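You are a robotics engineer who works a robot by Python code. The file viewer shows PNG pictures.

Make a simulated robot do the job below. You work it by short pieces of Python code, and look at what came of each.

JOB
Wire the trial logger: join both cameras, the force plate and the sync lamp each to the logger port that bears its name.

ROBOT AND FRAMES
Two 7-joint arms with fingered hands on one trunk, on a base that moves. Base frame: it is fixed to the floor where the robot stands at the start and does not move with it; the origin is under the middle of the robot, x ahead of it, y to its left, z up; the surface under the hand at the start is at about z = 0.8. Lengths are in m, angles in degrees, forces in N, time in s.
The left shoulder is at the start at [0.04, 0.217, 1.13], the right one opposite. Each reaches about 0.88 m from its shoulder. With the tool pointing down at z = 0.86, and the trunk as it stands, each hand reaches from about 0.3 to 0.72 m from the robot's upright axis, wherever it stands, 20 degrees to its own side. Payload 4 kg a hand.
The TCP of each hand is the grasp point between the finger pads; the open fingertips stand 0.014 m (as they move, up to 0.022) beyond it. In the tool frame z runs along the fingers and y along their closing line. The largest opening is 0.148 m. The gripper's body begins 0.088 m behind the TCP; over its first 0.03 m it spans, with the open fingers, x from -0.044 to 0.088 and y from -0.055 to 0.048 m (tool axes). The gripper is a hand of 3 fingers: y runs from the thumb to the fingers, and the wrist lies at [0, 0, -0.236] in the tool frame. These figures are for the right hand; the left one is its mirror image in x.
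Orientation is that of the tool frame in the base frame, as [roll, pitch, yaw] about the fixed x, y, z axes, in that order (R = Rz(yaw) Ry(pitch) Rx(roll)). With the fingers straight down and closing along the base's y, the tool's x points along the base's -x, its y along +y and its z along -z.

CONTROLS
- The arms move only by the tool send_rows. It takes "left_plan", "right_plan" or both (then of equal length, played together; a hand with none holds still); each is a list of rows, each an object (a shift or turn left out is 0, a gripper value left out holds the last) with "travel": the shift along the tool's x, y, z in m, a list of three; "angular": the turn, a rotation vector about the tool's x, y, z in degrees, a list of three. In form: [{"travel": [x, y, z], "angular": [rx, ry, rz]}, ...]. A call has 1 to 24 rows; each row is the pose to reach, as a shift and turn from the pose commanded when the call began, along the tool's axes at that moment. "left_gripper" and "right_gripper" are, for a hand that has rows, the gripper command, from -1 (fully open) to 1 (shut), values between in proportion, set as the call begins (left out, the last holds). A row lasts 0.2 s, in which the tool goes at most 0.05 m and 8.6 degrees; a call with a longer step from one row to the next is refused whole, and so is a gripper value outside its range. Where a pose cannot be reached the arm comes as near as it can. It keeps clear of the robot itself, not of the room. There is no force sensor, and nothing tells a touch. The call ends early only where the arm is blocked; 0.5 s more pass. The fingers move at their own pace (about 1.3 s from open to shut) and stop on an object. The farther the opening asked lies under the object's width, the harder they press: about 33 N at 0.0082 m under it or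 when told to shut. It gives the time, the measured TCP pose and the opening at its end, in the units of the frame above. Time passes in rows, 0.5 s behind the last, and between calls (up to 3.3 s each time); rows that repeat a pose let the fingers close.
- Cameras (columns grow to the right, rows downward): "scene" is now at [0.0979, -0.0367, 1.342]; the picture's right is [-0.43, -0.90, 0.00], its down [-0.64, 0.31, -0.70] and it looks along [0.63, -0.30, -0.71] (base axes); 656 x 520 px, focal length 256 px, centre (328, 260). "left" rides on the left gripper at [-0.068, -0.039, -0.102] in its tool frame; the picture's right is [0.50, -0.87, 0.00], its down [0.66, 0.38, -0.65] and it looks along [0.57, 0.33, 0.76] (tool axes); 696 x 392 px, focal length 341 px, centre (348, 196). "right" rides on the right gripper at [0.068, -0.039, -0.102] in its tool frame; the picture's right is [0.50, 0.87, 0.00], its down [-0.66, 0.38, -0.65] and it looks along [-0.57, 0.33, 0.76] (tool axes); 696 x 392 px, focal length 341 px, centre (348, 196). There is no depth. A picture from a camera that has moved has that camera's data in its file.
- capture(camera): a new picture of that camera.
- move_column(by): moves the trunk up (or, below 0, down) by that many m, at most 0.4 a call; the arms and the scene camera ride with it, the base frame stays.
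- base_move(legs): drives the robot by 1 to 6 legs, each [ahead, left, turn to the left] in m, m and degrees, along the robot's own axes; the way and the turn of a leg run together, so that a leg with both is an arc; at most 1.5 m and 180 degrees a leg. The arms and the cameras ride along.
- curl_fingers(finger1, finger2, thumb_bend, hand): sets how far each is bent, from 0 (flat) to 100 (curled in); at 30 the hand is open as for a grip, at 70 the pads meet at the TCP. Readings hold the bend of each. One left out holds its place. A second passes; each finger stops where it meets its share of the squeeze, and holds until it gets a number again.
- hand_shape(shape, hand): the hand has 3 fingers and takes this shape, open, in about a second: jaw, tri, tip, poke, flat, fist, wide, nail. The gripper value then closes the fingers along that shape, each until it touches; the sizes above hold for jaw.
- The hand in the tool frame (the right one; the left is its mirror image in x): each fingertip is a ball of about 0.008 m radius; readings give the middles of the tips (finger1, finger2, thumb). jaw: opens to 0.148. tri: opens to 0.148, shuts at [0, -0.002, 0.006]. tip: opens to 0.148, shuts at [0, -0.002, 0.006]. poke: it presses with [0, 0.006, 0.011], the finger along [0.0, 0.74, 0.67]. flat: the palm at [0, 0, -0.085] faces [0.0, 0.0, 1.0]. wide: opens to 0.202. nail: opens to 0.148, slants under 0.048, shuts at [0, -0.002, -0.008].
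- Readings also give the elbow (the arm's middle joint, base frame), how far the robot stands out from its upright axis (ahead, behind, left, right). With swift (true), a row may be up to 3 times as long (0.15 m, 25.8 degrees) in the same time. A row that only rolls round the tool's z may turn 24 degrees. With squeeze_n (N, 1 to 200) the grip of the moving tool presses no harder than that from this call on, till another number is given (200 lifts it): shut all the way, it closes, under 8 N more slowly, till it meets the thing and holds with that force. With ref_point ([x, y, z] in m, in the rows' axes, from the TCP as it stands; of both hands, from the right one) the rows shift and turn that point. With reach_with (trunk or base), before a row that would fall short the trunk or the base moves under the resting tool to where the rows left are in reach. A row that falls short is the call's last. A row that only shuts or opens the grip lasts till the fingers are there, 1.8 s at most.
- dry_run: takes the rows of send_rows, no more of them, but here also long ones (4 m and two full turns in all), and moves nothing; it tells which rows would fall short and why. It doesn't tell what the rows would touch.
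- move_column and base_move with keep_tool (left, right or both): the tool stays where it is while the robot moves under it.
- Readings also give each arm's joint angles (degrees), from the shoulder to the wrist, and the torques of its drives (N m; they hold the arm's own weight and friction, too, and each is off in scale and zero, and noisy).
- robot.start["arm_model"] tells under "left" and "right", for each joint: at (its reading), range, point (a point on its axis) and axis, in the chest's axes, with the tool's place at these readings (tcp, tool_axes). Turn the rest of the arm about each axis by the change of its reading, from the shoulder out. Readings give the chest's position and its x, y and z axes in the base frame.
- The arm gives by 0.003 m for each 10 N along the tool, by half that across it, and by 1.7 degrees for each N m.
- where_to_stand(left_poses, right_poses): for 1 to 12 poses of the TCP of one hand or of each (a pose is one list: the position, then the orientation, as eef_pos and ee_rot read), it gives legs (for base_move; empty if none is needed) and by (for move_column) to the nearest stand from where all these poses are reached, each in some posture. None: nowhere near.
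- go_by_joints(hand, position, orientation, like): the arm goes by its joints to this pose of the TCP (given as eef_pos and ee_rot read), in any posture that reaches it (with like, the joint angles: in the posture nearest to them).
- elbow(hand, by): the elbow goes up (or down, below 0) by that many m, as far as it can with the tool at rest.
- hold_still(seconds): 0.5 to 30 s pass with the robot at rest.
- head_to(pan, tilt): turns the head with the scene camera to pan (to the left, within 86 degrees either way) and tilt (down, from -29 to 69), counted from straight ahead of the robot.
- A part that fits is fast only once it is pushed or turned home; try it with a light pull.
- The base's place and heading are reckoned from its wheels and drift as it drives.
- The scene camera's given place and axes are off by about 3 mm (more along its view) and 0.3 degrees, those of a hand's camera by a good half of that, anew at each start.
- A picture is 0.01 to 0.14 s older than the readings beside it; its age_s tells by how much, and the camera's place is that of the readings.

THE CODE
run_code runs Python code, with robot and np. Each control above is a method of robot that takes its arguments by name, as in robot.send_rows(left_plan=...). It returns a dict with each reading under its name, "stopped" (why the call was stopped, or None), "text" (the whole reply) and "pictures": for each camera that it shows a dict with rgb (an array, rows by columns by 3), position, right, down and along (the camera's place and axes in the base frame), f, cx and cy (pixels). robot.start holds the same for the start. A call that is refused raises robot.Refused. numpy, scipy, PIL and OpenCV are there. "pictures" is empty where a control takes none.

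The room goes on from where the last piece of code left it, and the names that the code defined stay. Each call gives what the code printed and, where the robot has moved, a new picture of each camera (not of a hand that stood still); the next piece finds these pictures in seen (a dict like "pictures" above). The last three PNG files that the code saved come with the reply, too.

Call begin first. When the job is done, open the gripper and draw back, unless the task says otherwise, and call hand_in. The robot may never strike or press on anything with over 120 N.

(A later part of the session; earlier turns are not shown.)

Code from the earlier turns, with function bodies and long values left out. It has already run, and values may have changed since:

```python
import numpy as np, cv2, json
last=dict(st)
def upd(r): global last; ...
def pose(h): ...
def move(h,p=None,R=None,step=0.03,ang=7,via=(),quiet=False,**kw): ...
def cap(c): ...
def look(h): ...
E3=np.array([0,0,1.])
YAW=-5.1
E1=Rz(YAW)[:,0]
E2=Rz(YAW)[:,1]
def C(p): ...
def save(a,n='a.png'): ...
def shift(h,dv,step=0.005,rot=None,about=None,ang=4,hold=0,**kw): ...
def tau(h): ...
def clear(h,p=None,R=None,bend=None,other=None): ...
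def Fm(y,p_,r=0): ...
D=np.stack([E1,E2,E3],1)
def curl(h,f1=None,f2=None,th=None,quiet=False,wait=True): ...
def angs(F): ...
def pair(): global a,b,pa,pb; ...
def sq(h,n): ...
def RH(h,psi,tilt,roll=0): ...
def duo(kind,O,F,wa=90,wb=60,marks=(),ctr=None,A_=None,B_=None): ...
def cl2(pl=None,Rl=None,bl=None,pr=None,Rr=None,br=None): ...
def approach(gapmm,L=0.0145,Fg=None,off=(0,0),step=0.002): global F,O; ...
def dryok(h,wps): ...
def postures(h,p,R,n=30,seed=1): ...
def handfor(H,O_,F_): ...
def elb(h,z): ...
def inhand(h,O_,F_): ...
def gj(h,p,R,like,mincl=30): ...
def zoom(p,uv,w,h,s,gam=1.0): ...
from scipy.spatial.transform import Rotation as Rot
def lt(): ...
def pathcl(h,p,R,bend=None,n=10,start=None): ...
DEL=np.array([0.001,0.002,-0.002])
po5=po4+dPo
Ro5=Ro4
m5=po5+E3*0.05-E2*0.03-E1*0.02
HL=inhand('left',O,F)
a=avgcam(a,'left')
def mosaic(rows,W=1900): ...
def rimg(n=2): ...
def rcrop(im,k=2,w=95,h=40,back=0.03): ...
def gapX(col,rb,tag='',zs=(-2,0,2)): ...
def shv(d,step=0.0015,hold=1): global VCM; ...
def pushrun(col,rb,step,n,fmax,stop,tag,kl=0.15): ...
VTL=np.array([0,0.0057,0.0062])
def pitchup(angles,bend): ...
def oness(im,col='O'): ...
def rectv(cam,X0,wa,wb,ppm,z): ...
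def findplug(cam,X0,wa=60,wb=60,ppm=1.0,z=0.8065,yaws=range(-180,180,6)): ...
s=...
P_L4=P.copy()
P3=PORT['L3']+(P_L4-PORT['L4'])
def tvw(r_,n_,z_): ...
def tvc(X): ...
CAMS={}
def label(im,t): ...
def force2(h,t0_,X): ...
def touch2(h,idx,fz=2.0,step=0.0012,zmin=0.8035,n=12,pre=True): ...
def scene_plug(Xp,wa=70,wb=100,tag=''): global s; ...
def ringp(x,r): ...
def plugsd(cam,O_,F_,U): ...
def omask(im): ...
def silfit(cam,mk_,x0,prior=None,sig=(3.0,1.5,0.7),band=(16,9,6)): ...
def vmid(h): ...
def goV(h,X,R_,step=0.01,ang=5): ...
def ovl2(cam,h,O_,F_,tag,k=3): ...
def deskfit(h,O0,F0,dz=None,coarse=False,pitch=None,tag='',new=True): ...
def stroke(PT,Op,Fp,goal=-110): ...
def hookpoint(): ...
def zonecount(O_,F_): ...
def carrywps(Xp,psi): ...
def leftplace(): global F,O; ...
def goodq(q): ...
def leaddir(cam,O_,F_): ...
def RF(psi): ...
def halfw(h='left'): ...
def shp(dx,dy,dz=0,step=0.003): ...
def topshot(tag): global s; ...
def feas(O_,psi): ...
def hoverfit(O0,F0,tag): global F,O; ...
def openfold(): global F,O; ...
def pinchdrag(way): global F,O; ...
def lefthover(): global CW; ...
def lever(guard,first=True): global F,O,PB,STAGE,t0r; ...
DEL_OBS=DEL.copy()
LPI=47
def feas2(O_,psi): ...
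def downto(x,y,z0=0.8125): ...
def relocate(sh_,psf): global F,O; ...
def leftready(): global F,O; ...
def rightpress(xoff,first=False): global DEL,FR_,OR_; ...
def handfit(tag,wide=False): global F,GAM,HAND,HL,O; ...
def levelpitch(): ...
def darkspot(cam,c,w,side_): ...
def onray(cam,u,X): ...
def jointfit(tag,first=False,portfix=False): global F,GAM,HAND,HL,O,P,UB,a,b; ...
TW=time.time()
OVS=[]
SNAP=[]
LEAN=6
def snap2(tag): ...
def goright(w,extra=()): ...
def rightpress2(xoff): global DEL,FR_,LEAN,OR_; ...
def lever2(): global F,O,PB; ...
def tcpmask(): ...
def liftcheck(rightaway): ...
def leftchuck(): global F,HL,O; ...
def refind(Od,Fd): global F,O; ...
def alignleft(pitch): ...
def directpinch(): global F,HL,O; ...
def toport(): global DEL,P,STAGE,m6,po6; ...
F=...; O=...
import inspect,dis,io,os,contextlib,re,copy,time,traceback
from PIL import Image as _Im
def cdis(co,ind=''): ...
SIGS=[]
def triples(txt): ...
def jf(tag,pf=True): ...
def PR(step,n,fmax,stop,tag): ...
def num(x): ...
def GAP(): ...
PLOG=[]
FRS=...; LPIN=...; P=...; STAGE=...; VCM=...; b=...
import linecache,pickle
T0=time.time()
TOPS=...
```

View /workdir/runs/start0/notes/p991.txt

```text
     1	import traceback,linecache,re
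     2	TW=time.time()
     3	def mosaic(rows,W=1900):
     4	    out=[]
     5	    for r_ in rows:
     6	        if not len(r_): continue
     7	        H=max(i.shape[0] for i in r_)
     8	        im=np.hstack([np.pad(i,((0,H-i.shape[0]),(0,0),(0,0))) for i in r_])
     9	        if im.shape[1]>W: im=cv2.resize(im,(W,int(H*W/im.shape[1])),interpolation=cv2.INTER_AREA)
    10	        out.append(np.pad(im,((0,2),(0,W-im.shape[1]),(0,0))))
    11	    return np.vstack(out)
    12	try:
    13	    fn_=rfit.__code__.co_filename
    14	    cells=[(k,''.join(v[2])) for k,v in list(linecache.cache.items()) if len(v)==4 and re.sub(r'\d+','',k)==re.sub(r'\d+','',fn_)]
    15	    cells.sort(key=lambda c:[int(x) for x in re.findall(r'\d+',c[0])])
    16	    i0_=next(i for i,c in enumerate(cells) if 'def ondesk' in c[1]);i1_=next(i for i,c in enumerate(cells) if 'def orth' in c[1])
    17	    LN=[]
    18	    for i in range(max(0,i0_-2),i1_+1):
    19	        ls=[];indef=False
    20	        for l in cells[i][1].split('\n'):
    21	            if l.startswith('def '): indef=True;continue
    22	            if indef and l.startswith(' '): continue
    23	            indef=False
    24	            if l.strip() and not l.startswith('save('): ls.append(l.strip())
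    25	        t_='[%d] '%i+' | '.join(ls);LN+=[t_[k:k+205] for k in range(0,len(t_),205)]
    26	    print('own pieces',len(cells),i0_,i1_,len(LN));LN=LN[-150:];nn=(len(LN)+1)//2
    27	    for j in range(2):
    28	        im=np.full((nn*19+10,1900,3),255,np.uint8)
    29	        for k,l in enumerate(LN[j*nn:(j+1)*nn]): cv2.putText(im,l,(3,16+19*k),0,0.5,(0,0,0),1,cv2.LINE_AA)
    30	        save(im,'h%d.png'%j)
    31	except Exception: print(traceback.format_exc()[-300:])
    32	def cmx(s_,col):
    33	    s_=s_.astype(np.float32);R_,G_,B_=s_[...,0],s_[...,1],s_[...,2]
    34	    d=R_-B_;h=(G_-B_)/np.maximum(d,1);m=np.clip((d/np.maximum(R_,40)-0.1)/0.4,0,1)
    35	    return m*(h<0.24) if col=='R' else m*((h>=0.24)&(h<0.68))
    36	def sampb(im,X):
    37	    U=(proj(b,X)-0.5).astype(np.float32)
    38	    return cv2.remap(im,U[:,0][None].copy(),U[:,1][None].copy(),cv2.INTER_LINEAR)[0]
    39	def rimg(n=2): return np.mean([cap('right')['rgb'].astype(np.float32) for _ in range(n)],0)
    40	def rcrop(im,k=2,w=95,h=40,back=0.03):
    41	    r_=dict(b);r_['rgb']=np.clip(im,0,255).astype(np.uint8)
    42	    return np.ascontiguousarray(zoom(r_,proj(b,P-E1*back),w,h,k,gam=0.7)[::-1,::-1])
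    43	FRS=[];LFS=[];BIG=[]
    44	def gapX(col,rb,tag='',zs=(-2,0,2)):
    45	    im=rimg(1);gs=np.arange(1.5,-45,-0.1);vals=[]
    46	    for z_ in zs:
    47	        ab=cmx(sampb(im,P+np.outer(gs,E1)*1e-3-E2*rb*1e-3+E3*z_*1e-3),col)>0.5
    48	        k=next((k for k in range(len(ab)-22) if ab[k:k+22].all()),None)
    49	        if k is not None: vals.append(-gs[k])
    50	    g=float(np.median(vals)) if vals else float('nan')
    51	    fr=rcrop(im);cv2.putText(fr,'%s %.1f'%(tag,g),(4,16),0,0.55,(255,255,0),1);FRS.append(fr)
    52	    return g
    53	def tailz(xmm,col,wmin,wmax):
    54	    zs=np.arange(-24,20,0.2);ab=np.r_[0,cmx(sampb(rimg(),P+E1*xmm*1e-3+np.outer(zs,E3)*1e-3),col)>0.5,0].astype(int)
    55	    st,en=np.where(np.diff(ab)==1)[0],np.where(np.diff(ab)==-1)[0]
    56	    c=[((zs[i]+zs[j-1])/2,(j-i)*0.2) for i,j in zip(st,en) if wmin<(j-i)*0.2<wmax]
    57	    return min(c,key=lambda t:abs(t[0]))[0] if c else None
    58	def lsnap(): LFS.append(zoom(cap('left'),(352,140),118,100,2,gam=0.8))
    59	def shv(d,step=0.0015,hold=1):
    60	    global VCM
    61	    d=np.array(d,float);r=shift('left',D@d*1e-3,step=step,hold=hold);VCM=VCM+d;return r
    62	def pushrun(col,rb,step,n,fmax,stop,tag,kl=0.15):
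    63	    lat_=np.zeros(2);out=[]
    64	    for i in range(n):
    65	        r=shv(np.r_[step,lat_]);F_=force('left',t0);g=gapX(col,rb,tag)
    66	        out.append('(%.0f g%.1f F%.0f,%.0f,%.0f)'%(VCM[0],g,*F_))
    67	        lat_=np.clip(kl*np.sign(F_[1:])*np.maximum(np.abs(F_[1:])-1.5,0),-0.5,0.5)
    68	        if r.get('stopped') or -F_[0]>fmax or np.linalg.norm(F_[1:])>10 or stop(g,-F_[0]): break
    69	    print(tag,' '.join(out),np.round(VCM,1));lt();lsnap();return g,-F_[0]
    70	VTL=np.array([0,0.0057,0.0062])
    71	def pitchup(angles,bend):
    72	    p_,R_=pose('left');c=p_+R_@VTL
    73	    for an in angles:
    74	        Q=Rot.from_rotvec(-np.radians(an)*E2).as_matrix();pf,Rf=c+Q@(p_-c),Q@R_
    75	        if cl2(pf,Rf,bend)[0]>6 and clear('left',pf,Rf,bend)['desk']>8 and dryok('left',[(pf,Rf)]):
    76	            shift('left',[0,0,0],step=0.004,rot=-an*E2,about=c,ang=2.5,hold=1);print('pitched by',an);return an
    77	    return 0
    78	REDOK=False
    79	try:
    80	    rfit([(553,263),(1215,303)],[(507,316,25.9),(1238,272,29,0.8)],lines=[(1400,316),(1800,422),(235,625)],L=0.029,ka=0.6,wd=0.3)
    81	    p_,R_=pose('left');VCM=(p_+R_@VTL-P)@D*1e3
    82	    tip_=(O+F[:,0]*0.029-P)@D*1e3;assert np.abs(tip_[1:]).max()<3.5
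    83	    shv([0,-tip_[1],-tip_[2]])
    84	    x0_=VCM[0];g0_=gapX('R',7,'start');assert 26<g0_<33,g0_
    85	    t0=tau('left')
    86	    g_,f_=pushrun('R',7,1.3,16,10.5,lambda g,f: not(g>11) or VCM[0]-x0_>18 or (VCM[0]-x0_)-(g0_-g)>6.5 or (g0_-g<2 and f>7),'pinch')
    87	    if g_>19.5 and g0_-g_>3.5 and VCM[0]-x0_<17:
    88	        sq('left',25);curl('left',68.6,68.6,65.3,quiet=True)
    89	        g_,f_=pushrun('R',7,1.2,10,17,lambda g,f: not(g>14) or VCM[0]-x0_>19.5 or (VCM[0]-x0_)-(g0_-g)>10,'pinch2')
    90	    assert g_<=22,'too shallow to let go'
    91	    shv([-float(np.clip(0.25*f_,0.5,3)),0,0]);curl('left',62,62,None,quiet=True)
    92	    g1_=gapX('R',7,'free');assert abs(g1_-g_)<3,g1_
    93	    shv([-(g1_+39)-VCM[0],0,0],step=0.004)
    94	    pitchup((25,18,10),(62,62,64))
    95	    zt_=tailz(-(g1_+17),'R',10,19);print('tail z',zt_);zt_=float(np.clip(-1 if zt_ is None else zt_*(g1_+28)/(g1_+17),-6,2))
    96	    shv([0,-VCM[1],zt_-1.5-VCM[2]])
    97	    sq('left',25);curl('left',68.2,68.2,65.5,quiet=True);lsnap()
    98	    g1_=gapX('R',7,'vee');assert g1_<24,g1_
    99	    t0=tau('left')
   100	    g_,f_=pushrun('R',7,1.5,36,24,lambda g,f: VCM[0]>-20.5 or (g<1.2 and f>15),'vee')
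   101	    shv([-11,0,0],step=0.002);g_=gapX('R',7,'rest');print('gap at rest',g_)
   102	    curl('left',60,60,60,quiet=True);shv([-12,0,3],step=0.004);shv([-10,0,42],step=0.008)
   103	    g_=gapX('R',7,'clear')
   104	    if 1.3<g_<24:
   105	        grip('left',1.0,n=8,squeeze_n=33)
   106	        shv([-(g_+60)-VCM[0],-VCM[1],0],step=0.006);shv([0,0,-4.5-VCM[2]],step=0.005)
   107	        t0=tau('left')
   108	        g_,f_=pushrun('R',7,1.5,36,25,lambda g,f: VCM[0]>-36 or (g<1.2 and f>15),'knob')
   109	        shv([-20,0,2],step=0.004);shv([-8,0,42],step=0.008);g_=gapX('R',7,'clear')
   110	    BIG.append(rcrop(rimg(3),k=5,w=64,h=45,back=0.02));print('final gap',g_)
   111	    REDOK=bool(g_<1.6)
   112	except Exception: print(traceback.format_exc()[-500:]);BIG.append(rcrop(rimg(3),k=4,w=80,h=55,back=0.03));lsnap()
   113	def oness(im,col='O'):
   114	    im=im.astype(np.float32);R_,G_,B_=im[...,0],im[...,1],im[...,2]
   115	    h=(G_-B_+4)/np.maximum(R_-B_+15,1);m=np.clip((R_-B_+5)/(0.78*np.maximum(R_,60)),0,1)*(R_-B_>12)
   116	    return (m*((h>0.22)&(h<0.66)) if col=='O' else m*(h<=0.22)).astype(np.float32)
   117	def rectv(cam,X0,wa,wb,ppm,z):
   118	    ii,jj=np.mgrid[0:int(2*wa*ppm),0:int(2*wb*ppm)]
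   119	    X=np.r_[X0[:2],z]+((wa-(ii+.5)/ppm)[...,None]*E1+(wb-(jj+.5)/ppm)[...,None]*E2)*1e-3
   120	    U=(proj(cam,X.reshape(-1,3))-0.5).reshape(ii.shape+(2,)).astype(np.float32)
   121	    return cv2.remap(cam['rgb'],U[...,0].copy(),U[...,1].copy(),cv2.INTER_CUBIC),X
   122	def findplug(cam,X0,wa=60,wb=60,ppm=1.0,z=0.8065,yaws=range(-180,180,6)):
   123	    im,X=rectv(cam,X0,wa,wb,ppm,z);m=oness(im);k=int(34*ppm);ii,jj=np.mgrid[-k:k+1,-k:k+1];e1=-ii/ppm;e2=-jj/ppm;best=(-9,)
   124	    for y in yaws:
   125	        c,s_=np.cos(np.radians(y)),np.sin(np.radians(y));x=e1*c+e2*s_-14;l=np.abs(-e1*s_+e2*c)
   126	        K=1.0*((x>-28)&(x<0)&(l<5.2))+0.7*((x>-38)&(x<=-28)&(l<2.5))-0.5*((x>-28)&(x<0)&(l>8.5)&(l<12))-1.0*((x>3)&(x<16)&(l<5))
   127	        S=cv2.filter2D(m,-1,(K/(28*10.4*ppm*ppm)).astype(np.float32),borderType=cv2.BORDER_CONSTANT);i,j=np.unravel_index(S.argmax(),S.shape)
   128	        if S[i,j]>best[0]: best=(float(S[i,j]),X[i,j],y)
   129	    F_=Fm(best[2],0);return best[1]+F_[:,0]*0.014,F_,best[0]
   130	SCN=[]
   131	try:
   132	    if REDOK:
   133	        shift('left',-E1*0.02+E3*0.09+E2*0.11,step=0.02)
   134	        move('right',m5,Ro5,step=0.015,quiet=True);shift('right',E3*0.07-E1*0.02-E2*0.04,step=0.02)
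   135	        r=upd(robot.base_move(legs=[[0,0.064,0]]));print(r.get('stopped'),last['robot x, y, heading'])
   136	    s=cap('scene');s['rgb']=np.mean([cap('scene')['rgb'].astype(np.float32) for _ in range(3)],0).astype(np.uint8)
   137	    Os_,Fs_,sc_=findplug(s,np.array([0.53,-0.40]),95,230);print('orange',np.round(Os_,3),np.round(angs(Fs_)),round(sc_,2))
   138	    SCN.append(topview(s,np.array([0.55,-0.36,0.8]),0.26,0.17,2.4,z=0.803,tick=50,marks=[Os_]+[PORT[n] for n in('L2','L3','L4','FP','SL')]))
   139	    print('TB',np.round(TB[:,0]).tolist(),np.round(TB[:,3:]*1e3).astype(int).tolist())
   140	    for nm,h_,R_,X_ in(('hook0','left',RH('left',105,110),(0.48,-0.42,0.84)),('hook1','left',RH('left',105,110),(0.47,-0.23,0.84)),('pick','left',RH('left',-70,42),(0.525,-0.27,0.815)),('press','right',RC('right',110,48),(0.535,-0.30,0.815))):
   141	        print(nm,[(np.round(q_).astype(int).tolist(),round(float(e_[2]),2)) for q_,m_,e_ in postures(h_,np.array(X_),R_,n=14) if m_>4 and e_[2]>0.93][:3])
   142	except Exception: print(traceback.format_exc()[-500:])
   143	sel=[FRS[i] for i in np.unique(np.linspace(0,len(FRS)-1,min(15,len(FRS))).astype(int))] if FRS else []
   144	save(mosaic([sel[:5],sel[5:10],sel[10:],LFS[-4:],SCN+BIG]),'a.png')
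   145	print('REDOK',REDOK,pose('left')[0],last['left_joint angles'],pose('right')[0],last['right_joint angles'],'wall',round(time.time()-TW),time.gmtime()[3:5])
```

View /workdir/runs/start0/notes/p992.txt

```text
     1	TW=time.time()
     2	P_L4=P.copy();P3=PORT['L3']+(P_L4-PORT['L4'])
     3	X0T=np.array([0.55,-0.36,0.]);LOFF=np.array([-0.004,-0.002,0])
     4	def tvw(r_,n_,z_): return X0T-E2*r_*1e-3-E1*n_*1e-3+E3*z_
     5	def tvc(X): return np.array([-(X-X0T)@E2,-(X-X0T)@E1])*1e3
     6	TOPS=[];OVS=[];CAMS={}
     7	def label(im,t):
     8	    im=np.ascontiguousarray(im).copy();cv2.putText(im,t,(4,16),0,0.55,(0,0,0),3,cv2.LINE_AA);cv2.putText(im,t,(4,16),0,0.55,(255,255,0),1,cv2.LINE_AA);return im
     9	def force2(h,t0_,X):
    10	    J=jac(h,X);F_=-np.linalg.lstsq(J/SIG[:,None],(tau(h)-t0_)/SIG,rcond=None)[0];return np.array([F_@E1,F_@E2,F_[2]])
    11	def touch2(h,idx,fz=2.0,step=0.0012,zmin=0.8035,n=12,pre=True):
    12	    if pre: shift(h,[0,0,-step])
    13	    t0_=tau(h);out=[]
    14	    for i in range(n):
    15	        shift(h,[0,0,-step]);X=tipsw(h)[idx].mean(0);F_=force2(h,t0_,X);out.append('%.0f:%.1f'%((X[2]-0.8)*1e3,F_[2]))
    16	        if F_[2]>fz or X[2]<zmin: break
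    17	    print(' touch',h,' '.join(out));return t0_,F_[2]
    18	def scene_plug(Xp,wa=70,wb=100,tag=''):
    19	    global s
    20	    s=cap('scene');O_,F_,sc_=findplug(s,Xp,wa,wb)
    21	    im=label(rectv(s,tvw(-30,30,0),175,315,1.0,0.803)[0],tag+' %.2f'%sc_)
    22	    for t_ in(0,-0.028):
    23	        c=tvc(O_+F_[:,0]*t_);cv2.circle(im,(int(c[0]+345),int(c[1]+145)),3,(0,255,0),1)
    24	    TOPS.append(im);return O_,F_,sc_
    25	TH20=np.linspace(0,2*np.pi,20,endpoint=False)
    26	def ringp(x,r): return np.stack([np.full(20,float(x)),r*np.cos(TH20),r*np.sin(TH20)],1)*1e-3
    27	OPARTS=[np.vstack([ringp(0,4.9),ringp(-0.6,5.4),ringp(-27.2,5.4),ringp(-27.7,4.9)]),np.vstack([ringp(-27,3.5),ringp(-38,2.5)])]
    28	def plugsd(cam,O_,F_,U):
    29	    ds=[]
    30	    for X in OPARTS:
    31	        Q=proj(cam,X@F_.T+O_);H=Q[cv2.convexHull(np.ascontiguousarray(Q,np.float32),returnPoints=False).ravel()]
    32	        e=np.roll(H,-1,0)-H;L=np.linalg.norm(e,axis=1);k=L>0.02;n=np.stack([e[:,1],-e[:,0]],1)[k]/L[k,None];Hk=H[k]
    33	        n=n*np.sign(((Hk-H.mean(0))*n).sum(1))[:,None];ds.append((U@n.T-(Hk*n).sum(1)).max(1))
    34	    return np.minimum(ds[0],ds[1])
    35	def omask(im):
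    36	    im=im.astype(np.float32);R_,G_,B_=im[...,0],im[...,1],im[...,2]
    37	    sat=(R_-B_)/np.maximum(R_,45);h=(G_-B_)/np.maximum(R_-B_,1)
    38	    m=(np.clip((sat-0.3)/0.25,0,1)*((h>0.2)&(h<0.72))).astype(np.float32)
    39	    teal=((G_-R_)/np.maximum(G_,30)>0.26).astype(np.uint8)
    40	    return m,~((cv2.dilate(teal,np.ones((5,5),np.uint8))>0)&(m<0.9))
    41	def silfit(cam,mk_,x0,prior=None,sig=(3.0,1.5,0.7),band=(16,9,6)):
    42	    m,ok=omask(cam['rgb']);x=np.r_[x0,0.0]
    43	    for s_,bd in zip(sig,band):
    44	        O_,F_=mk_(x[:-1]);c=proj(cam,O_-F_[:,0]*0.018).astype(int)
    45	        jj,ii=np.meshgrid(np.arange(max(0,c[0]-80),min(696,c[0]+80)),np.arange(max(0,c[1]-80),min(392,c[1]+80)));jj=jj.ravel();ii=ii.ravel()
    46	        U=np.stack([jj+.5,ii+.5],1);d=plugsd(cam,O_,F_,U);A=proj(cam,O_-F_[:,0]*0.034);e=proj(cam,O_)-A
    47	        k=(d<bd)&ok[ii,jj]&((U-A)@e>0);U=U[k];mv=m[ii[k],jj[k]]
    48	        def res(x):
    49	            d=plugsd(cam,*mk_(x[:-1]),U)-x[-1]
    50	            return np.r_[1/(1+np.exp(np.clip(d/s_,-30,30)))-mv,3.0*x[-1],prior(x[:-1]) if prior else []]
    51	        x=least_squares(res,x,max_nfev=20).x
    52	    d=plugsd(cam,*mk_(x[:-1]),U)-x[-1];ins=d<-1.5;out=(d>1.5)&(d<5)
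    53	    return x[:-1],(round(float(mv[ins].mean()),2) if ins.any() else 0,round(float(mv[out].mean()),2) if out.any() else 1,int(ins.sum()),round(float(x[-1]),1))
    54	def vmid(h): return tipsw(h)[:2].mean(0)
    55	def goV(h,X,R_,step=0.01,ang=5):
    56	    cv_=np.mean(last[h+'_fingertips'][:2],0);return move(h,X-R_@cv_,R_,step=step,ang=ang,quiet=True)
    57	def ovl2(cam,h,O_,F_,tag,k=3): return label(over(cam,'O',O_,F_,w=79,h=70,s=k,rot=False,marks=tipsw(h),ctr=O_-F_[:,0]*0.013),tag)
    58	def deskfit(h,O0,F0,dz=None,coarse=False,pitch=None,tag='',new=True):
    59	    if new: CAMS[h]=C(look(h))
    60	    cam=CAMS[h];z_=0.8063 if dz is None else vmid(h)[2]-dz;y0=angs(F0)[0];O0=np.r_[O0[:2],z_]
    61	    if coarse:
    62	        O0,F0,sc_=findplug(cam,O0-F0[:,0]*0.014,55,55,ppm=1.5,z=z_,yaws=np.arange(y0-24,y0+25,4));y0=angs(F0)[0]
    63	    mk_=lambda x:(O0+np.r_[x[:2]*1e-3,0],Fm(y0+x[2],0 if pitch is None else x[3]))
    64	    x,q=silfit(cam,mk_,np.zeros(3) if pitch is None else np.array([0,0,0,pitch],float));O_,F_=mk_(x)
    65	    print(' ',h[0],tag,'yp',np.round(angs(F_)[:2],1),'V',np.round((vmid(h)-O_)@F_*1e3,1),q);OVS.append(ovl2(cam,h,O_,F_,h+' '+tag))
    66	    return O_,F_,q
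    67	def goodq(q): return q[0]>0.8 and q[1]<0.16 and q[2]>350
    68	def stroke(PT,Op,Fp,goal=-110):
    69	    curl('left',68,68,32,quiet=True)
    70	    Rh=RH('left',105,110);tht=np.array(last['left_fingertips'])[2];PT=np.array(PT,float)
    71	    hp=lambda z_: tvw(PT[0,0],PT[0,1],z_)+LOFF-Rh@tht
    72	    w=[(np.array([0.51,-0.21,0.97]),RH('left',50,65)),(hp(0.89),Rh)]
    73	    c1,c2=pathcl('left',*w[0]),pathcl('left',*w[1],start=w[0]);assert min(list(c1.values())+list(c2.values()))>15,(c1,c2)
    74	    assert dryok('left',w+[(hp(0.812),Rh)])
    75	    move('left',w[1][0],w[1][1],via=w[:1],step=0.035,ang=8,quiet=True);move('left',hp(0.8155),Rh,step=0.012,quiet=True)
    76	    touch2('left',[2],step=0.0013,zmin=0.8025);shift('left',[0,0,0.001])
    77	    SS=np.r_[0,np.cumsum(np.linalg.norm(np.diff(PT,axis=0),axis=1))];at=lambda s_:np.array([np.interp(s_,SS,PT[:,0]),np.interp(s_,SS,PT[:,1])])
    78	    s0=0;rp=tvc(Op)[0];lastT=0;stall=0;out=[]
    79	    while s0<SS[-1]-1:
    80	        ds=min(32 if s0==0 else 25,(rp-goal)/2+(15 if s0==0 else 0),SS[-1]-s0)
    81	        if ds<3: break
    82	        d=at(s0+ds)-at(s0);t_=tau('left');r=shift('left',(-E2*d[0]-E1*d[1])*1e-3,step=0.006);s0+=ds
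    83	        F_=force2('left',t_,tipsw('left')[2])
    84	        O_,F2,sc_=scene_plug(Op-Fp[:,0]*0.014+E2*ds*1e-3,tag='s%d'%s0)
    85	        if sc_>0.66: moved=rp-tvc(O_)[0];Op,Fp=O_,F2;rp=tvc(Op)[0]
    86	        else: moved=2*ds;rp-=moved;Op=Op+E2*moved*1e-3
    87	        out.append('(%d: %d,%d y%d F%.0f)'%(s0,*tvc(Op),angs(Fp)[0],np.hypot(*F_[:2])))
    88	        stall=stall+1 if (s0>125 and moved<0.5*ds) else 0
    89	        if r.get('stopped') or np.hypot(*F_[:2])>8.5 or stall>=2: break
    90	        if s0-lastT>85: touch2('left',[2],fz=3,step=0.0008,zmin=0.8025,n=4,pre=False);shift('left',[0,0,0.0012]);lastT=s0
    91	    print(' '.join(out))
    92	    shift('left',-E2*0.007+E3*0.002,step=0.005);shift('left',E3*0.08,step=0.012)
    93	    pl_=np.array([0.52,-0.03,0.98]);assert dryok('left',[(pl_,RH('left',35,55))]);move('left',pl_,RH('left',35,55),step=0.04,ang=8,quiet=True)
    94	    return scene_plug(tvw(0,30,0),125,270,'after')
    95	def hookpoint():
    96	    im,X=rectv(s,tvw(-60,60,0),110,220,1.0,0.803);mo=oness(im)>0.3;mr=oness(im,'R')>0.3
    97	    j=np.where(mo.sum(0)>=3)[0][0];i=int(np.median(np.where(mo[:,j:j+4])[0]))
    98	    dt=cv2.distanceTransform((~(mo|mr)).astype(np.uint8),cv2.DIST_L2,3);i0=max(0,i-10)
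    99	    sub=dt[i0:i+11,j+12:j+32];u,v=np.unravel_index(sub.argmax(),sub.shape);return tvc(X[i0+u,j+12+v]),float(sub.max())
   100	def zonecount(O_,F_):
   101	    im,X=rectv(s,O_,60,60,1.0,0.804);m=(oness(im)>0.4)|(oness(im,'R')>0.4);L=(X-O_)@F_*1e3;x,y=L[...,0],np.abs(L[...,1])
   102	    return int((m&(x>-32)&(x<-12)&(y>10)&(y<27)).sum()),int((m&(x>5)&(x<26)&(y<16)).sum())
   103	def carrywps(Xp,psi):
   104	    return [(np.r_[Xp[:2]*0.55+(P3-E1*0.10)[:2]*0.45,0.895],RH('left',psi*0.5,30)),(P3-E1*0.085+E3*0.045,RH('left',0,16)),(P3-E1*0.06,RH('left',0,10))]
   105	def leftplace():
   106	    global O,F
   107	    O,F,q=deskfit('left',O,F,coarse=True,tag='high');assert goodq(q)
   108	    goV('left',O-F[:,0]*0.027+E3*0.016,RH('left',angs(F)[0],42),step=0.008)
   109	    O,F,q=deskfit('left',O,F,tag='mid');assert goodq(q)
   110	    shift('left',O-F[:,0]*0.027+E3*0.007-vmid('left'),step=0.004)
   111	    touch2('left',[0,1]);shift('left',[0,0,0.0008]);curl('left',None,None,63.5,quiet=True)
   112	    O,F,q=deskfit('left',O,F,dz=0.0031,tag='down');assert goodq(q)
   113	def rightpress(xoff,first=False):
   114	    global DEL,OR_,FR_
   115	    Rr=RC('right',angs(F)[0]+180,50)
   116	    if first:
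   117	        cv_=np.mean(last['right_fingertips'][:2],0);X=O+F[:,0]*0.05+E3*0.05
   118	        w=[(X+F[:,0]*0.04+E3*0.08-Rr@cv_,Rr),(X-Rr@cv_,Rr)]
   119	        c1,c2=pathcl('right',*w[0]),pathcl('right',*w[1],start=w[0]);assert min(list(c1.values())+list(c2.values()))>10,(c1,c2)
   120	        assert dryok('right',w);move('right',w[1][0],Rr,via=w[:1],step=0.025,ang=7,quiet=True)
   121	        OR_,FR_,q=deskfit('right',O,F,coarse=True,tag='high');assert goodq(q)
   122	    goV('right',OR_+F[:,0]*0.027+E3*0.016,Rr,step=0.008)
   123	    OR_,FR_,q=deskfit('right',OR_,F,coarse=not first,tag='mid');assert goodq(q)
   124	    d=OR_+F[:,0]*0.024+E3*0.012-vmid('right');shift('right',d,step=0.003)
   125	    OR_,FR_,q=deskfit('right',OR_,FR_,tag='low');assert goodq(q)
   126	    e=0.5*(vmid('right')-OR_)+0.5*(F[:,0]*0.024+E3*0.012);DEL=O-OR_
   127	    d=F[:,0]*xoff*1e-3+E3*0.0115-e;p_,R_=pose('right');c=cl2(pr=p_+d,Rr=R_),cl2(pr=p_+d-E3*0.009,Rr=R_);print('  DEL',np.round(DEL*1e3,1),c);assert min(c[0][0],c[1][0])>-2
   128	    shift('right',d,step=0.003)
   129	    return touch2('right',[0,1],fz=2.5,step=0.0014,zmin=0.8045,n=10)
   130	STAGE='start'
   131	try:
   132	    Rp_=RC('right',110,48);pr_=np.array([0.52,-0.60,1.02])
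   133	    if dryok('right',[(pr_,Rp_)]): move('right',pr_,Rp_,step=0.04,ang=8,quiet=True)
   134	    else: shift('right',-E2*0.16+E3*0.03,step=0.03)
   135	    curl('right',58,58,None,quiet=True);curl('right',None,None,100,quiet=True);sq('right',12);curl('right',72.5,72.5,None)
   136	    Op_,Fp_,sc_=stroke([(12,85),(-20,84),(-70,88),(-120,97),(-165,111),(-205,125),(-245,139)],Os_,Fs_)
   137	    print('plug',np.round(tvc(Op_)),np.round(angs(Fp_)[0]),round(sc_,2),'t',round(time.time()-TW))
   138	    if sc_>0.7 and tvc(Op_)[0]>-88:
   139	        hk,dt_=hookpoint();print('rehook',np.round(hk),dt_)
   140	        if dt_>=9 and hk[0]>-235:
   141	            Op_,Fp_,sc_=stroke([hk,(-255,max(hk[1],min(hk[1]+0.3*(hk[0]+255),140)))],Op_,Fp_);print('plug',np.round(tvc(Op_)),np.round(angs(Fp_)[0]),round(sc_,2))
   142	    STAGE='dragged';psi_=angs(Fp_)[0];zc_=zonecount(Op_,Fp_);print('zones',zc_)
   143	    assert sc_>0.7 and tvc(Op_)[0]<-70 and -108<psi_<-25 and time.time()-TW<300
   144	    curl('left',61.5,61.5,58,quiet=True)
   145	    O,F=Op_+LOFF,Fp_;CW=carrywps(O,psi_);R_=RH('left',psi_,42);W0=(O-F[:,0]*0.027+E3*0.05-R_@np.array([0,0.012,0.006]),R_)
   146	    assert min(pathcl('left',*CW[1]).values())>10 and dryok('left',[CW[1]]);move('left',*CW[1],step=0.03,ang=7,quiet=True)
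   147	    ok_=dryok('left',[CW[0],W0])
   148	    if not ok_: elb('left',1.17);ok_=dryok('left',[CW[0],W0])
   149	    if ok_: move('left',*W0,via=[CW[0]],step=0.015,ang=5,quiet=True)
   150	    else:
   151	        move('left',W0[0]+E3*0.07,RH('left',psi_*0.3,35),step=0.02,quiet=True)
   152	        ps_=sorted([t for t in postures('left',W0[0]+E3*0.06,R_) if t[2][2]>0.97],key=lambda t:-t[1]);assert gj('left',W0[0]+E3*0.06,R_,ps_[0][0],mincl=20)
   153	        move('left',*W0,step=0.015,quiet=True)
   154	    print('left q',last['left_joint angles'],last['left_elbow'],'way back ok',dryok('left',CW));STAGE='hover'
   155	    assert max(zc_)<30
   156	    leftplace();STAGE='left down'
   157	    _,Fb_,q=deskfit('left',O,F,dz=0.0031,pitch=0,tag='base',new=False);PB=angs(Fb_)[1]
   158	    for att,xo in enumerate((8.0,6.5)):
   159	        if time.time()-TW>340: break
   160	        if att:
   161	            shift('right',E3*0.012+F[:,0]*0.004,step=0.003);O,F,q=deskfit('left',O,F,dz=0.0031,tag='again')
   162	        t0r,fz_=rightpress(xo,first=att==0)
   163	        O,F,q=deskfit('left',O,F,dz=0.0031,pitch=-8,tag='press');STAGE='pressed'
   164	        if angs(F)[1]-PB>-11:
   165	            sq('right',20);curl('right',76,76,None)
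   166	            if force2('right',t0r,vmid('right'))[2]<3.5: shift('right',[0,0,-0.0012])
   167	            O,F,q=deskfit('left',O,F,dz=0.0031,pitch=-8,tag='press2')
   168	        if angs(F)[1]-PB<-8: break
   169	        F=Fm(angs(F)[0],0)
   170	except Exception: print(traceback.format_exc()[-600:])
   171	try:
   172	    sel=[TOPS[i] for i in np.unique(np.linspace(0,len(TOPS)-1,min(9,len(TOPS))).astype(int))] if TOPS else []
   173	    if sel: save(mosaic([sel[:3],sel[3:6],sel[6:]]),'t.png')
   174	    if OVS:
   175	        o_=OVS[-12:];save(mosaic([o_[:4],o_[4:8],o_[8:]]),'o.png')
   176	        pair();save(np.hstack([ovl2(a,'left',O,F,'left',6),zoom(b,proj(b,O-F[:,0]*0.013),79,70,6,gam=0.7)]),'a.png');tp()
   177	except Exception: print(traceback.format_exc()[-400:])
   178	print(STAGE,last['right_bend'],last['right_joint angles'],last['left_joint angles'],'wall',round(time.time()-TW),time.gmtime()[3:5])
```

View /workdir/runs/start0/notes/p990.txt

```text
     1	MOD['R']['L']=0.029
     2	rfit([(630,199),(1120,284)],[(570,252,25.9),(361,485,-0.5),(1207,310,29,0.8),(1652,415,0)],lines=[(1400,354)],L=0.029,ka=0.2)
     3	approach(0.5,L=0.029)
     4	rlook('R',48,48,0.008)
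```

View /workdir/runs/start0/notes/p989.txt

```text
     1	def rlook(kind='R',wa=60,wb=60,back=0.014):
     2	    global a,b,O,F
     3	    a=avgcam(C(look('left')),'left',2); b=avgcam(b,'right',2); O,F=fromcam(a,*HAND); duo(kind,O,F,wa=wa,wb=wb,marks=[P],ctr=P-E1*back)
     4	approach(4,L=0.03,Fg=D)
     5	rlook('R',80,80,0.02)
```

View /workdir/runs/start0/notes/p130.txt

```text
     1	curl('right',66,66)
     2	t0=touch('right',fz=2.2,step=0.001)
     3	curl('right',76,76);upd(robot.hold_still(seconds=1.0));stat('right');print(force('right',t0))
     4	ims=[RP(w=60,hh=45,s=5)]
     5	for k in range(5):
     6	    shift('right',[0,0,0.002 if k<4 else 0.005],step=0.001);stat('right');ims.append(RP(w=60,hh=45,s=5))
     7	save(np.vstack([np.hstack(ims[:3]),np.hstack(ims[3:])]))
     8	
```

View /workdir/runs/start0/notes/p145.txt

```text
     1	def BV(w=80,hh=55,s=4,back=0.018):
     2	    pair();return np.vstack([over(c,'O',O,F,w=w,h=hh,s=s,rot=False,ctr=O-F[:,0]*back) for c in (a,b)])
     3	sq('left',14)
     4	ims=[]
     5	for bb in ((67.5,67.5,64),(69,69,65),(69.5,69.5,66)):
     6	    curl('left',*bb);ims.append(BV());print(np.round(force('left',tl0),1));tp()
     7	save(np.hstack(ims))
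     8	
```

View /workdir/runs/start0/notes/p160.txt

```text
     1	pair();D2(back=0.008,wa=60,wb=60)
     2	
```

View /workdir/runs/start0/notes/p175.txt

```text
     1	HAND=tocam(a,O,F)
     2	relfit([(582,20),(1053,414)],[(385,527,-28),(325,658,-38),(540,250,0),(1128,412,12.75),(1287,392,0),(1785,338,-38,0.6)],lines=[(1600,360,(0,0))],keep=0.1)
     3	print(np.round((tipsw('left')-O)@F*1e3,1))
     4	duo('O',O,F,wa=60,wb=48,marks=[P],ctr=O-F[:,0]*0.012)
     5	
```

View /workdir/runs/start0/notes/p190.txt

```text
     1	l=cap('left');r=cap('right');s=cap('scene')
     2	save(l['rgb'],'l.png');save(r['rgb'],'r.png');save(frame(),'a.png')
     3	print(np.round((tipsw('left')-P)@D*1e3,1),force('left',t0))
```

View /workdir/runs/start0/notes/p205.txt

```text
     1	def plugcl(h,p,R,bend=None,ports=('SL','FP')):
     2	    S=spheres(h,p,R,bend);m=1
     3	    for n in ports:
     4	        q=PORT[n];t=np.clip((S[:,:3]-q)@(-E1),0,0.06);m=min(m,(np.linalg.norm(S[:,:3]-q+np.outer(t,E1),axis=1)-S[:,3]-0.008).min())
     5	    return m
     6	shift('right',-E2*0.05,step=0.015)
     7	vp=viewplan('left',P-0.002*E1,E3+0.3*E2,0.13,bend=(71,71,71),maxrot=90,n=3000,top=2,extra=lambda p,R:plugcl('left',p,R)>0.012)
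     8	pv,Rv=vp[0][1:3]
     9	dry('left',[(pv+np.array([-0.03,0.02,0.08]),Rv),(pv,Rv)])
    10	def pathcl(h,wps,bend=None,n=8):
    11	    a_,b_=pose(h);m={}
    12	    for p,R in wps:
    13	        for pp,RR in interp(a_,b_,np.array(p),R,0.01,5):
    14	            for k,v in clear(h,pp,RR,bend).items(): m[k]=min(m.get(k,999),v)
    15	        a_,b_=np.array(p),R
    16	    return m
    17	print(pathcl('left',[(pv+np.array([-0.03,0.02,0.08]),Rv),(pv,Rv)]))
```

View /workdir/runs/start0/notes/p110.txt

```text
     1	OR=tocam(C(pb),O-DEL,F)   # plug in the right camera's frame
     2	G=On-Fn[:,0]*0.035+Fn[:,2]*0.025
     3	shift('left',[0,0.005,0.02],step=0.008)
     4	move('left',G-Rl@cl,Rl,step=0.01,ang=4)
     5	move('right',prn,Rrn,step=0.003,ang=2)
     6	pair();O,F=fromcam(b,*OR);print(O,angs(F))
     7	duo('O',O,F,wa=120,wb=80)
     8	
```

View /workdir/runs/start0/t.png

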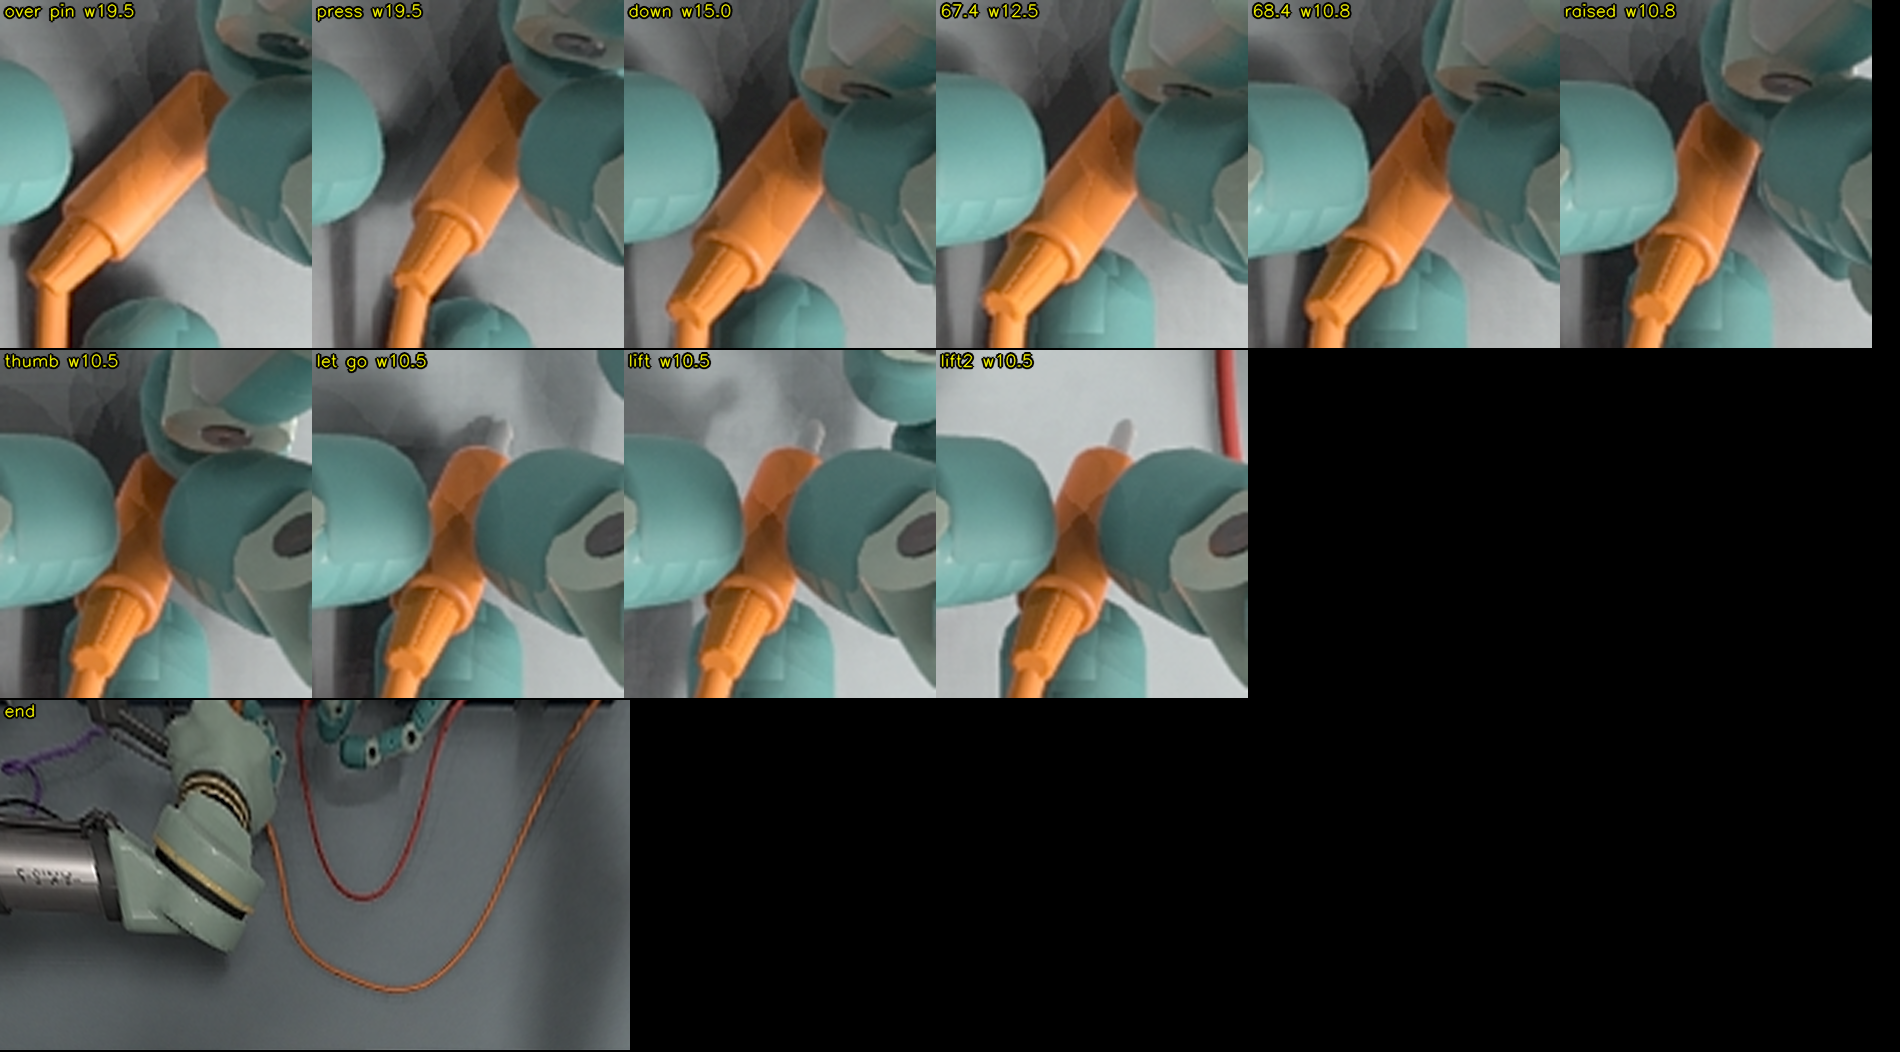

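View /workdir/runs/start0/o.png

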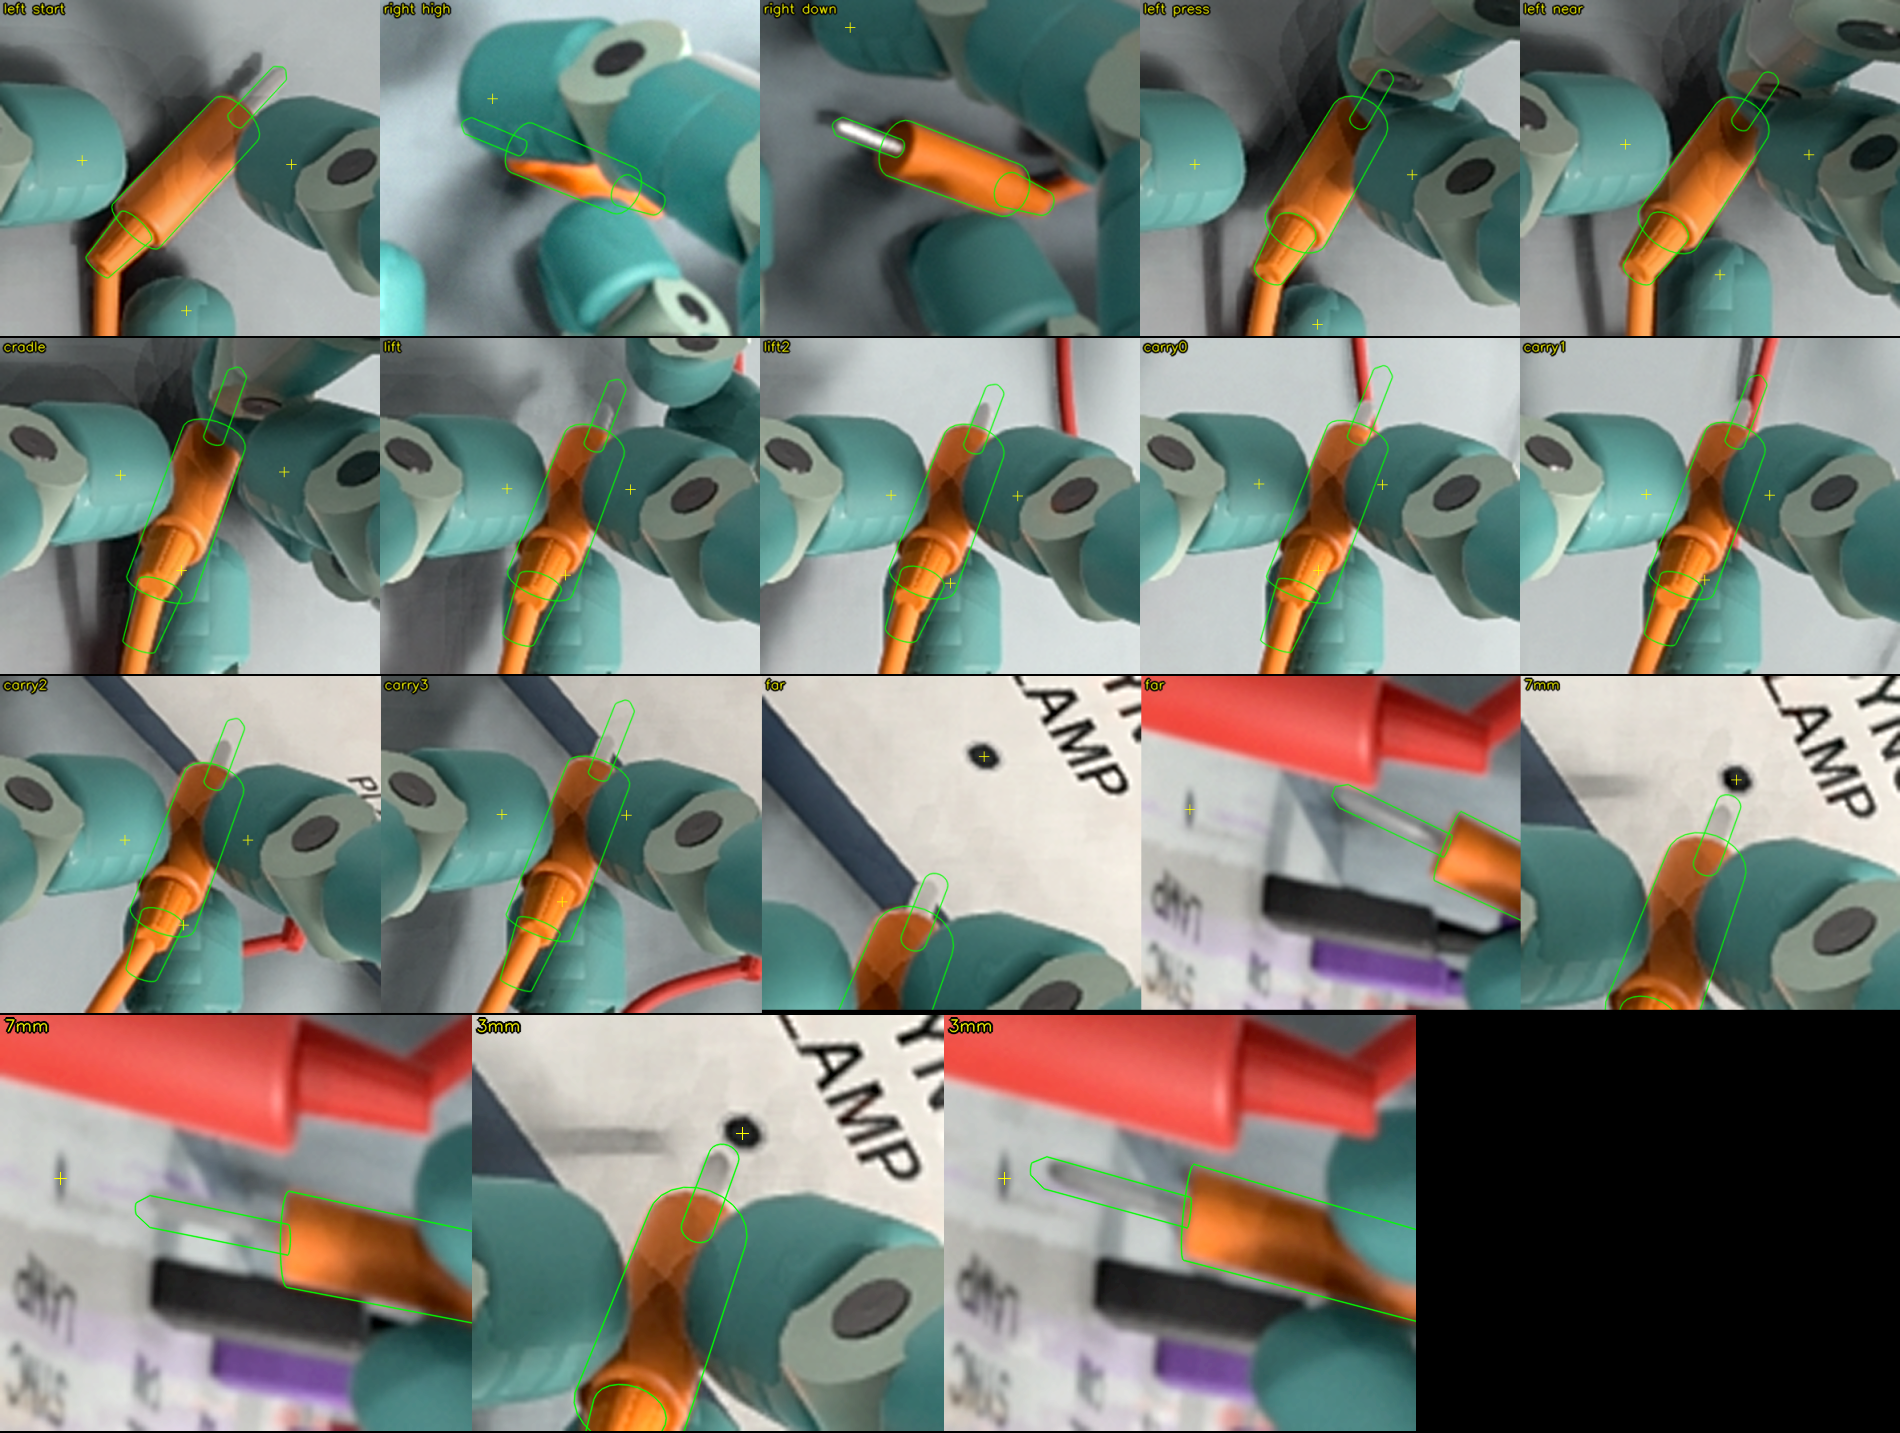

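View /workdir/runs/start0/notes/p178.txt

```text
     1	ims=[]
     2	st((1.5,0,-0.5));st((0.5,0,-2.5))
     3	curl('left',None,None,64);st((0,0,-2));st((0,0,-2));st((0,0,-2))
     4	save(np.hstack(ims))
     5	
```

View /workdir/runs/start0/notes/p180.txt

```text
     1	ims=[]
     2	st((-6.5,0,-1.0),step=0.0015)
     3	curl('left',69.3,69.3,63);ims.append(frame())
     4	c_=tipsw('left')[:2].mean(0);print(np.round((c_-P)@D*1e3,1))
     5	shift('left',D@np.array([0.0003,0,0.005]),rot=-E2*2-E3*2,about=c_,step=0.001,ang=1);ims.append(frame())
     6	c_=tipsw('left')[:2].mean(0);print(np.round((c_-P)@D*1e3,1))
     7	shift('left',D@np.array([0.0003,0,0.005]),rot=-E2*2-E3*2,about=c_,step=0.001,ang=1);ims.append(frame())
     8	print(np.round((tipsw('left')-P)@D*1e3,1).tolist(),clear('left'))
     9	save(np.hstack(ims))
    10	
```

View /workdir/runs/start0/notes/p182.txt

```text
     1	pushseq([(1.5,0,0)]*6,fmax=9)
     2	
```

View /workdir/runs/start0/notes/p184.txt

```text
     1	p_,R_=pose('left');c_=p_+R_@c3;print(np.round((c_-P)@D*1e3,1),np.round(R_[:,2]@D,3))
     2	Rl=RH('left',0,8.5);G=P+D@np.array([-0.0405,0,0.0005])
     3	print(clear('left',G-Rl@c3,Rl,bend=(69,69,69)))
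     4	move('left',G-Rl@c3,Rl,step=0.002,ang=1,squeeze_n=22)
     5	curl('left',68,68,67.5);ims=[frame()]
     6	curl('left',69.4,69.4,69);ims.append(frame())
     7	st((0.7,0,1.0));t0=tau('left');save(np.hstack(ims))
     8	
```

View /workdir/runs/start0/notes/p185.txt

```text
     1	pushseq([(1.2,-0.4,0.8),(1.2,0,0.5),(1.2,0,0),(1.2,0,0),(1.2,0,0),(1.2,0,0)],fmax=13)
     2	
```

View /workdir/runs/start0/notes/p186.txt

```text
     1	pushseq([(1.2,0,0)]*5,fmax=14)
     2	
```

View /workdir/runs/start0/notes/p187.txt

```text
     1	curl('left',61,61,61)
     2	shift('left',D@np.array([-0.022,0,0.0]),step=0.004,squeeze_n=10)
     3	Ro2=Rt('right',88,35,178);po2=P-0.012*E1-0.085*E2+np.array([0,0,0.008])
     4	print(clear('right',po2,Ro2))
     5	po2=P-0.03*E1-0.10*E2+np.array([0,0,0.012]);print(clear('right',po2,Ro2))
     6	look2(wa=60,wb=40,ahead=0.0,wpa=(3,3))
     7	O=P-E1*0.003;F=Fm(0,3);duo('O',O,F,wa=60,wb=40,marks=[P],ctr=O-E1*0.01)
     8	
```

View /workdir/runs/start0/notes/p188.txt

```text
     1	Rl=RH('left',0,10);G=P+D@np.array([-0.064,0,0.001])
     2	move('left',G-Rl@c3,Rl,step=0.004,squeeze_n=33)
     3	curl('left',71.5,71.5,71.5);upd(robot.hold_still(seconds=1.0));print(last['left_fingertips'])
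     4	ims=[frame()]
     5	def frame(ua=(352,145),w=50):
     6	    l=cap('left')['rgb'];r=dict(b);r['rgb']=cap('right')['rgb']
     7	    A=cv2.resize(l[ua[1]-55:ua[1]+40,ua[0]-w:ua[0]+w],None,fx=4,fy=4,interpolation=cv2.INTER_CUBIC)
     8	    B=crop(r,P-E1*0.028,w,25,4,True);B=np.clip(B*1.35,0,255).astype(np.uint8)
     9	    return np.vstack([A,B])
    10	ims=[frame()];st((3,0,0));t0=tau('left');st((3,0,0));st((2,0,0));save(np.hstack(ims))
    11	
```

View /workdir/runs/start0/notes/p189.txt

```text
     1	import inspect
     2	for n in ['st','pushseq','frame','force','tau','shift','move','look2','D2','duo','cap','look','save','tipsw','mid','stat']:
     3	    try:
     4	        print(inspect.getsource(globals()[n]))
     5	    except Exception as e:
     6	        print(n,'no source',e, inspect.signature(globals()[n]))
     7	print(P)
```

View /workdir/runs/start0/notes/p191.txt

```text
     1	pushseq([(1.5,0,0)]*4,fmax=12,show=4)
```

View /workdir/runs/start0/notes/p192.txt

```text
     1	pushseq([(1.2,0,0)]*4,fmax=16,show=4)
```

View /workdir/runs/start0/notes/p193.txt

```text
     1	print(inspect.getsource(curl));print(inspect.getsource(sq));print(inspect.getsource(grip));print(inspect.getsource(clear));print(inspect.getsource(RH));print(inspect.getsource(push3));print(inspect.getsource(send))
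     2	curl('left',64,64,62)
     3	ims=[]
     4	st((-6,0,0),step=0.002);st((-10,0,4),step=0.003);st((-10,0,20),step=0.005);st((-10,0,30),step=0.008)
     5	save(np.hstack(ims))
```

View /workdir/runs/start0/notes/p194.txt

```text
     1	print(clear('left',bend=(30,30,30)))
     2	shift('left',D@np.array([-0.01,0.03,0.03]),step=0.01)
     3	print(clear('left',bend=(30,30,30)))
     4	print(last['text'][-1500:])
```

View /workdir/runs/start0/notes/p195.txt

```text
     1	out=[]
     2	for shp in ['poke','flat','tri']:
     3	    r=upd(robot.hand_shape(shape=shp,hand='left'));r=upd(robot.hold_still(seconds=1.0))
     4	    print(shp,np.round(np.array(r['left_fingertips'])*1e3,1).tolist(),r.get('left_bend'))
     5	    if shp=='tri':
     6	        grip('left',1.0,n=6,squeeze_n=33);r=upd(robot.hold_still(seconds=1.0));print(np.round(np.array(r['left_fingertips'])*1e3,1).tolist(),r.get('left_bend'))
     7	    out.append(np.vstack([cap('left')['rgb'],cap('right')['rgb'][::-1,::-1]]))
     8	save(np.hstack(out))
```

View /workdir/runs/start0/notes/p196.txt

```text
     1	im=np.hstack(out);print(im.shape);save(cv2.resize(im,None,fx=0.75,fy=0.75,interpolation=cv2.INTER_AREA),'b.png')
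```

View /workdir/runs/start0/notes/p197.txt

```text
     1	def knob(h='left'): return tipsw(h).mean(0)
     2	def toknob(d,step=0.01,h='left'):
     3	    shift(h,P+D@np.array(d)*1e-3-knob(h),step=step)
     4	toknob((-85,0.5,25));toknob((-72,0.5,4),step=0.005);toknob((-64,0.5,-1.5),step=0.003)
     5	upd(robot.hold_still(seconds=0.5));t0=tau('left');ims=[frame()]
     6	pushseq([(2,0,0)]*4,fmax=7,show=4)
```

View /workdir/runs/start0/notes/p198.txt

```text
     1	pushseq([(1.5,0,0.3),(1.5,0,0.5),(1.5,0,0.6),(1.5,0,0.6)],fmax=18,show=4)
```

View /workdir/runs/start0/notes/p199.txt

```text
     1	pushseq([(1.2,0,0)]*4,fmax=20,show=4)
```

View /workdir/runs/start0/notes/p200.txt

```text
     1	pushseq([(0,0,1.2),(0.5,0,1.2),(1.2,0,0),(1.2,0,0)],fmax=24,show=4)
```

View /workdir/runs/start0/notes/p176.txt

```text
     1	approach(2,Fg=Fm(-4,-1));look2(wa=60,wb=40,ahead=0.004)
     2	
```

View /workdir/runs/start0/notes/p177.txt

```text
     1	t0=tau('left');pushseq([(1.5,0,0),(1.5,0,0),(1.5,-0.3,0),(1.5,-0.5,0),(1.2,-0.5,0),(1,-0.4,0)],fmax=4.5)
     2	
```

View /workdir/runs/start0/notes/p179.txt

```text
     1	ims=[]
     2	for k in range(3):
     3	    st((-4,0.3,-1.0),step=0.0015)
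     4	save(np.hstack(ims));print(clear('left'))
     5	
```

View /workdir/runs/start0/notes/p181.txt

```text
     1	shift('left',D@np.array([0,-0.0008,0.0018]),step=0.001,squeeze_n=10)
     2	curl('left',None,None,67.5);curl('left',None,None,69.2)
     3	t0=tau('left');pushseq([(0.5,0,0.5),(1.5,0,0),(1.5,0,0),(1.5,0,0),(1.5,0,0)],fmax=9)
     4	
```

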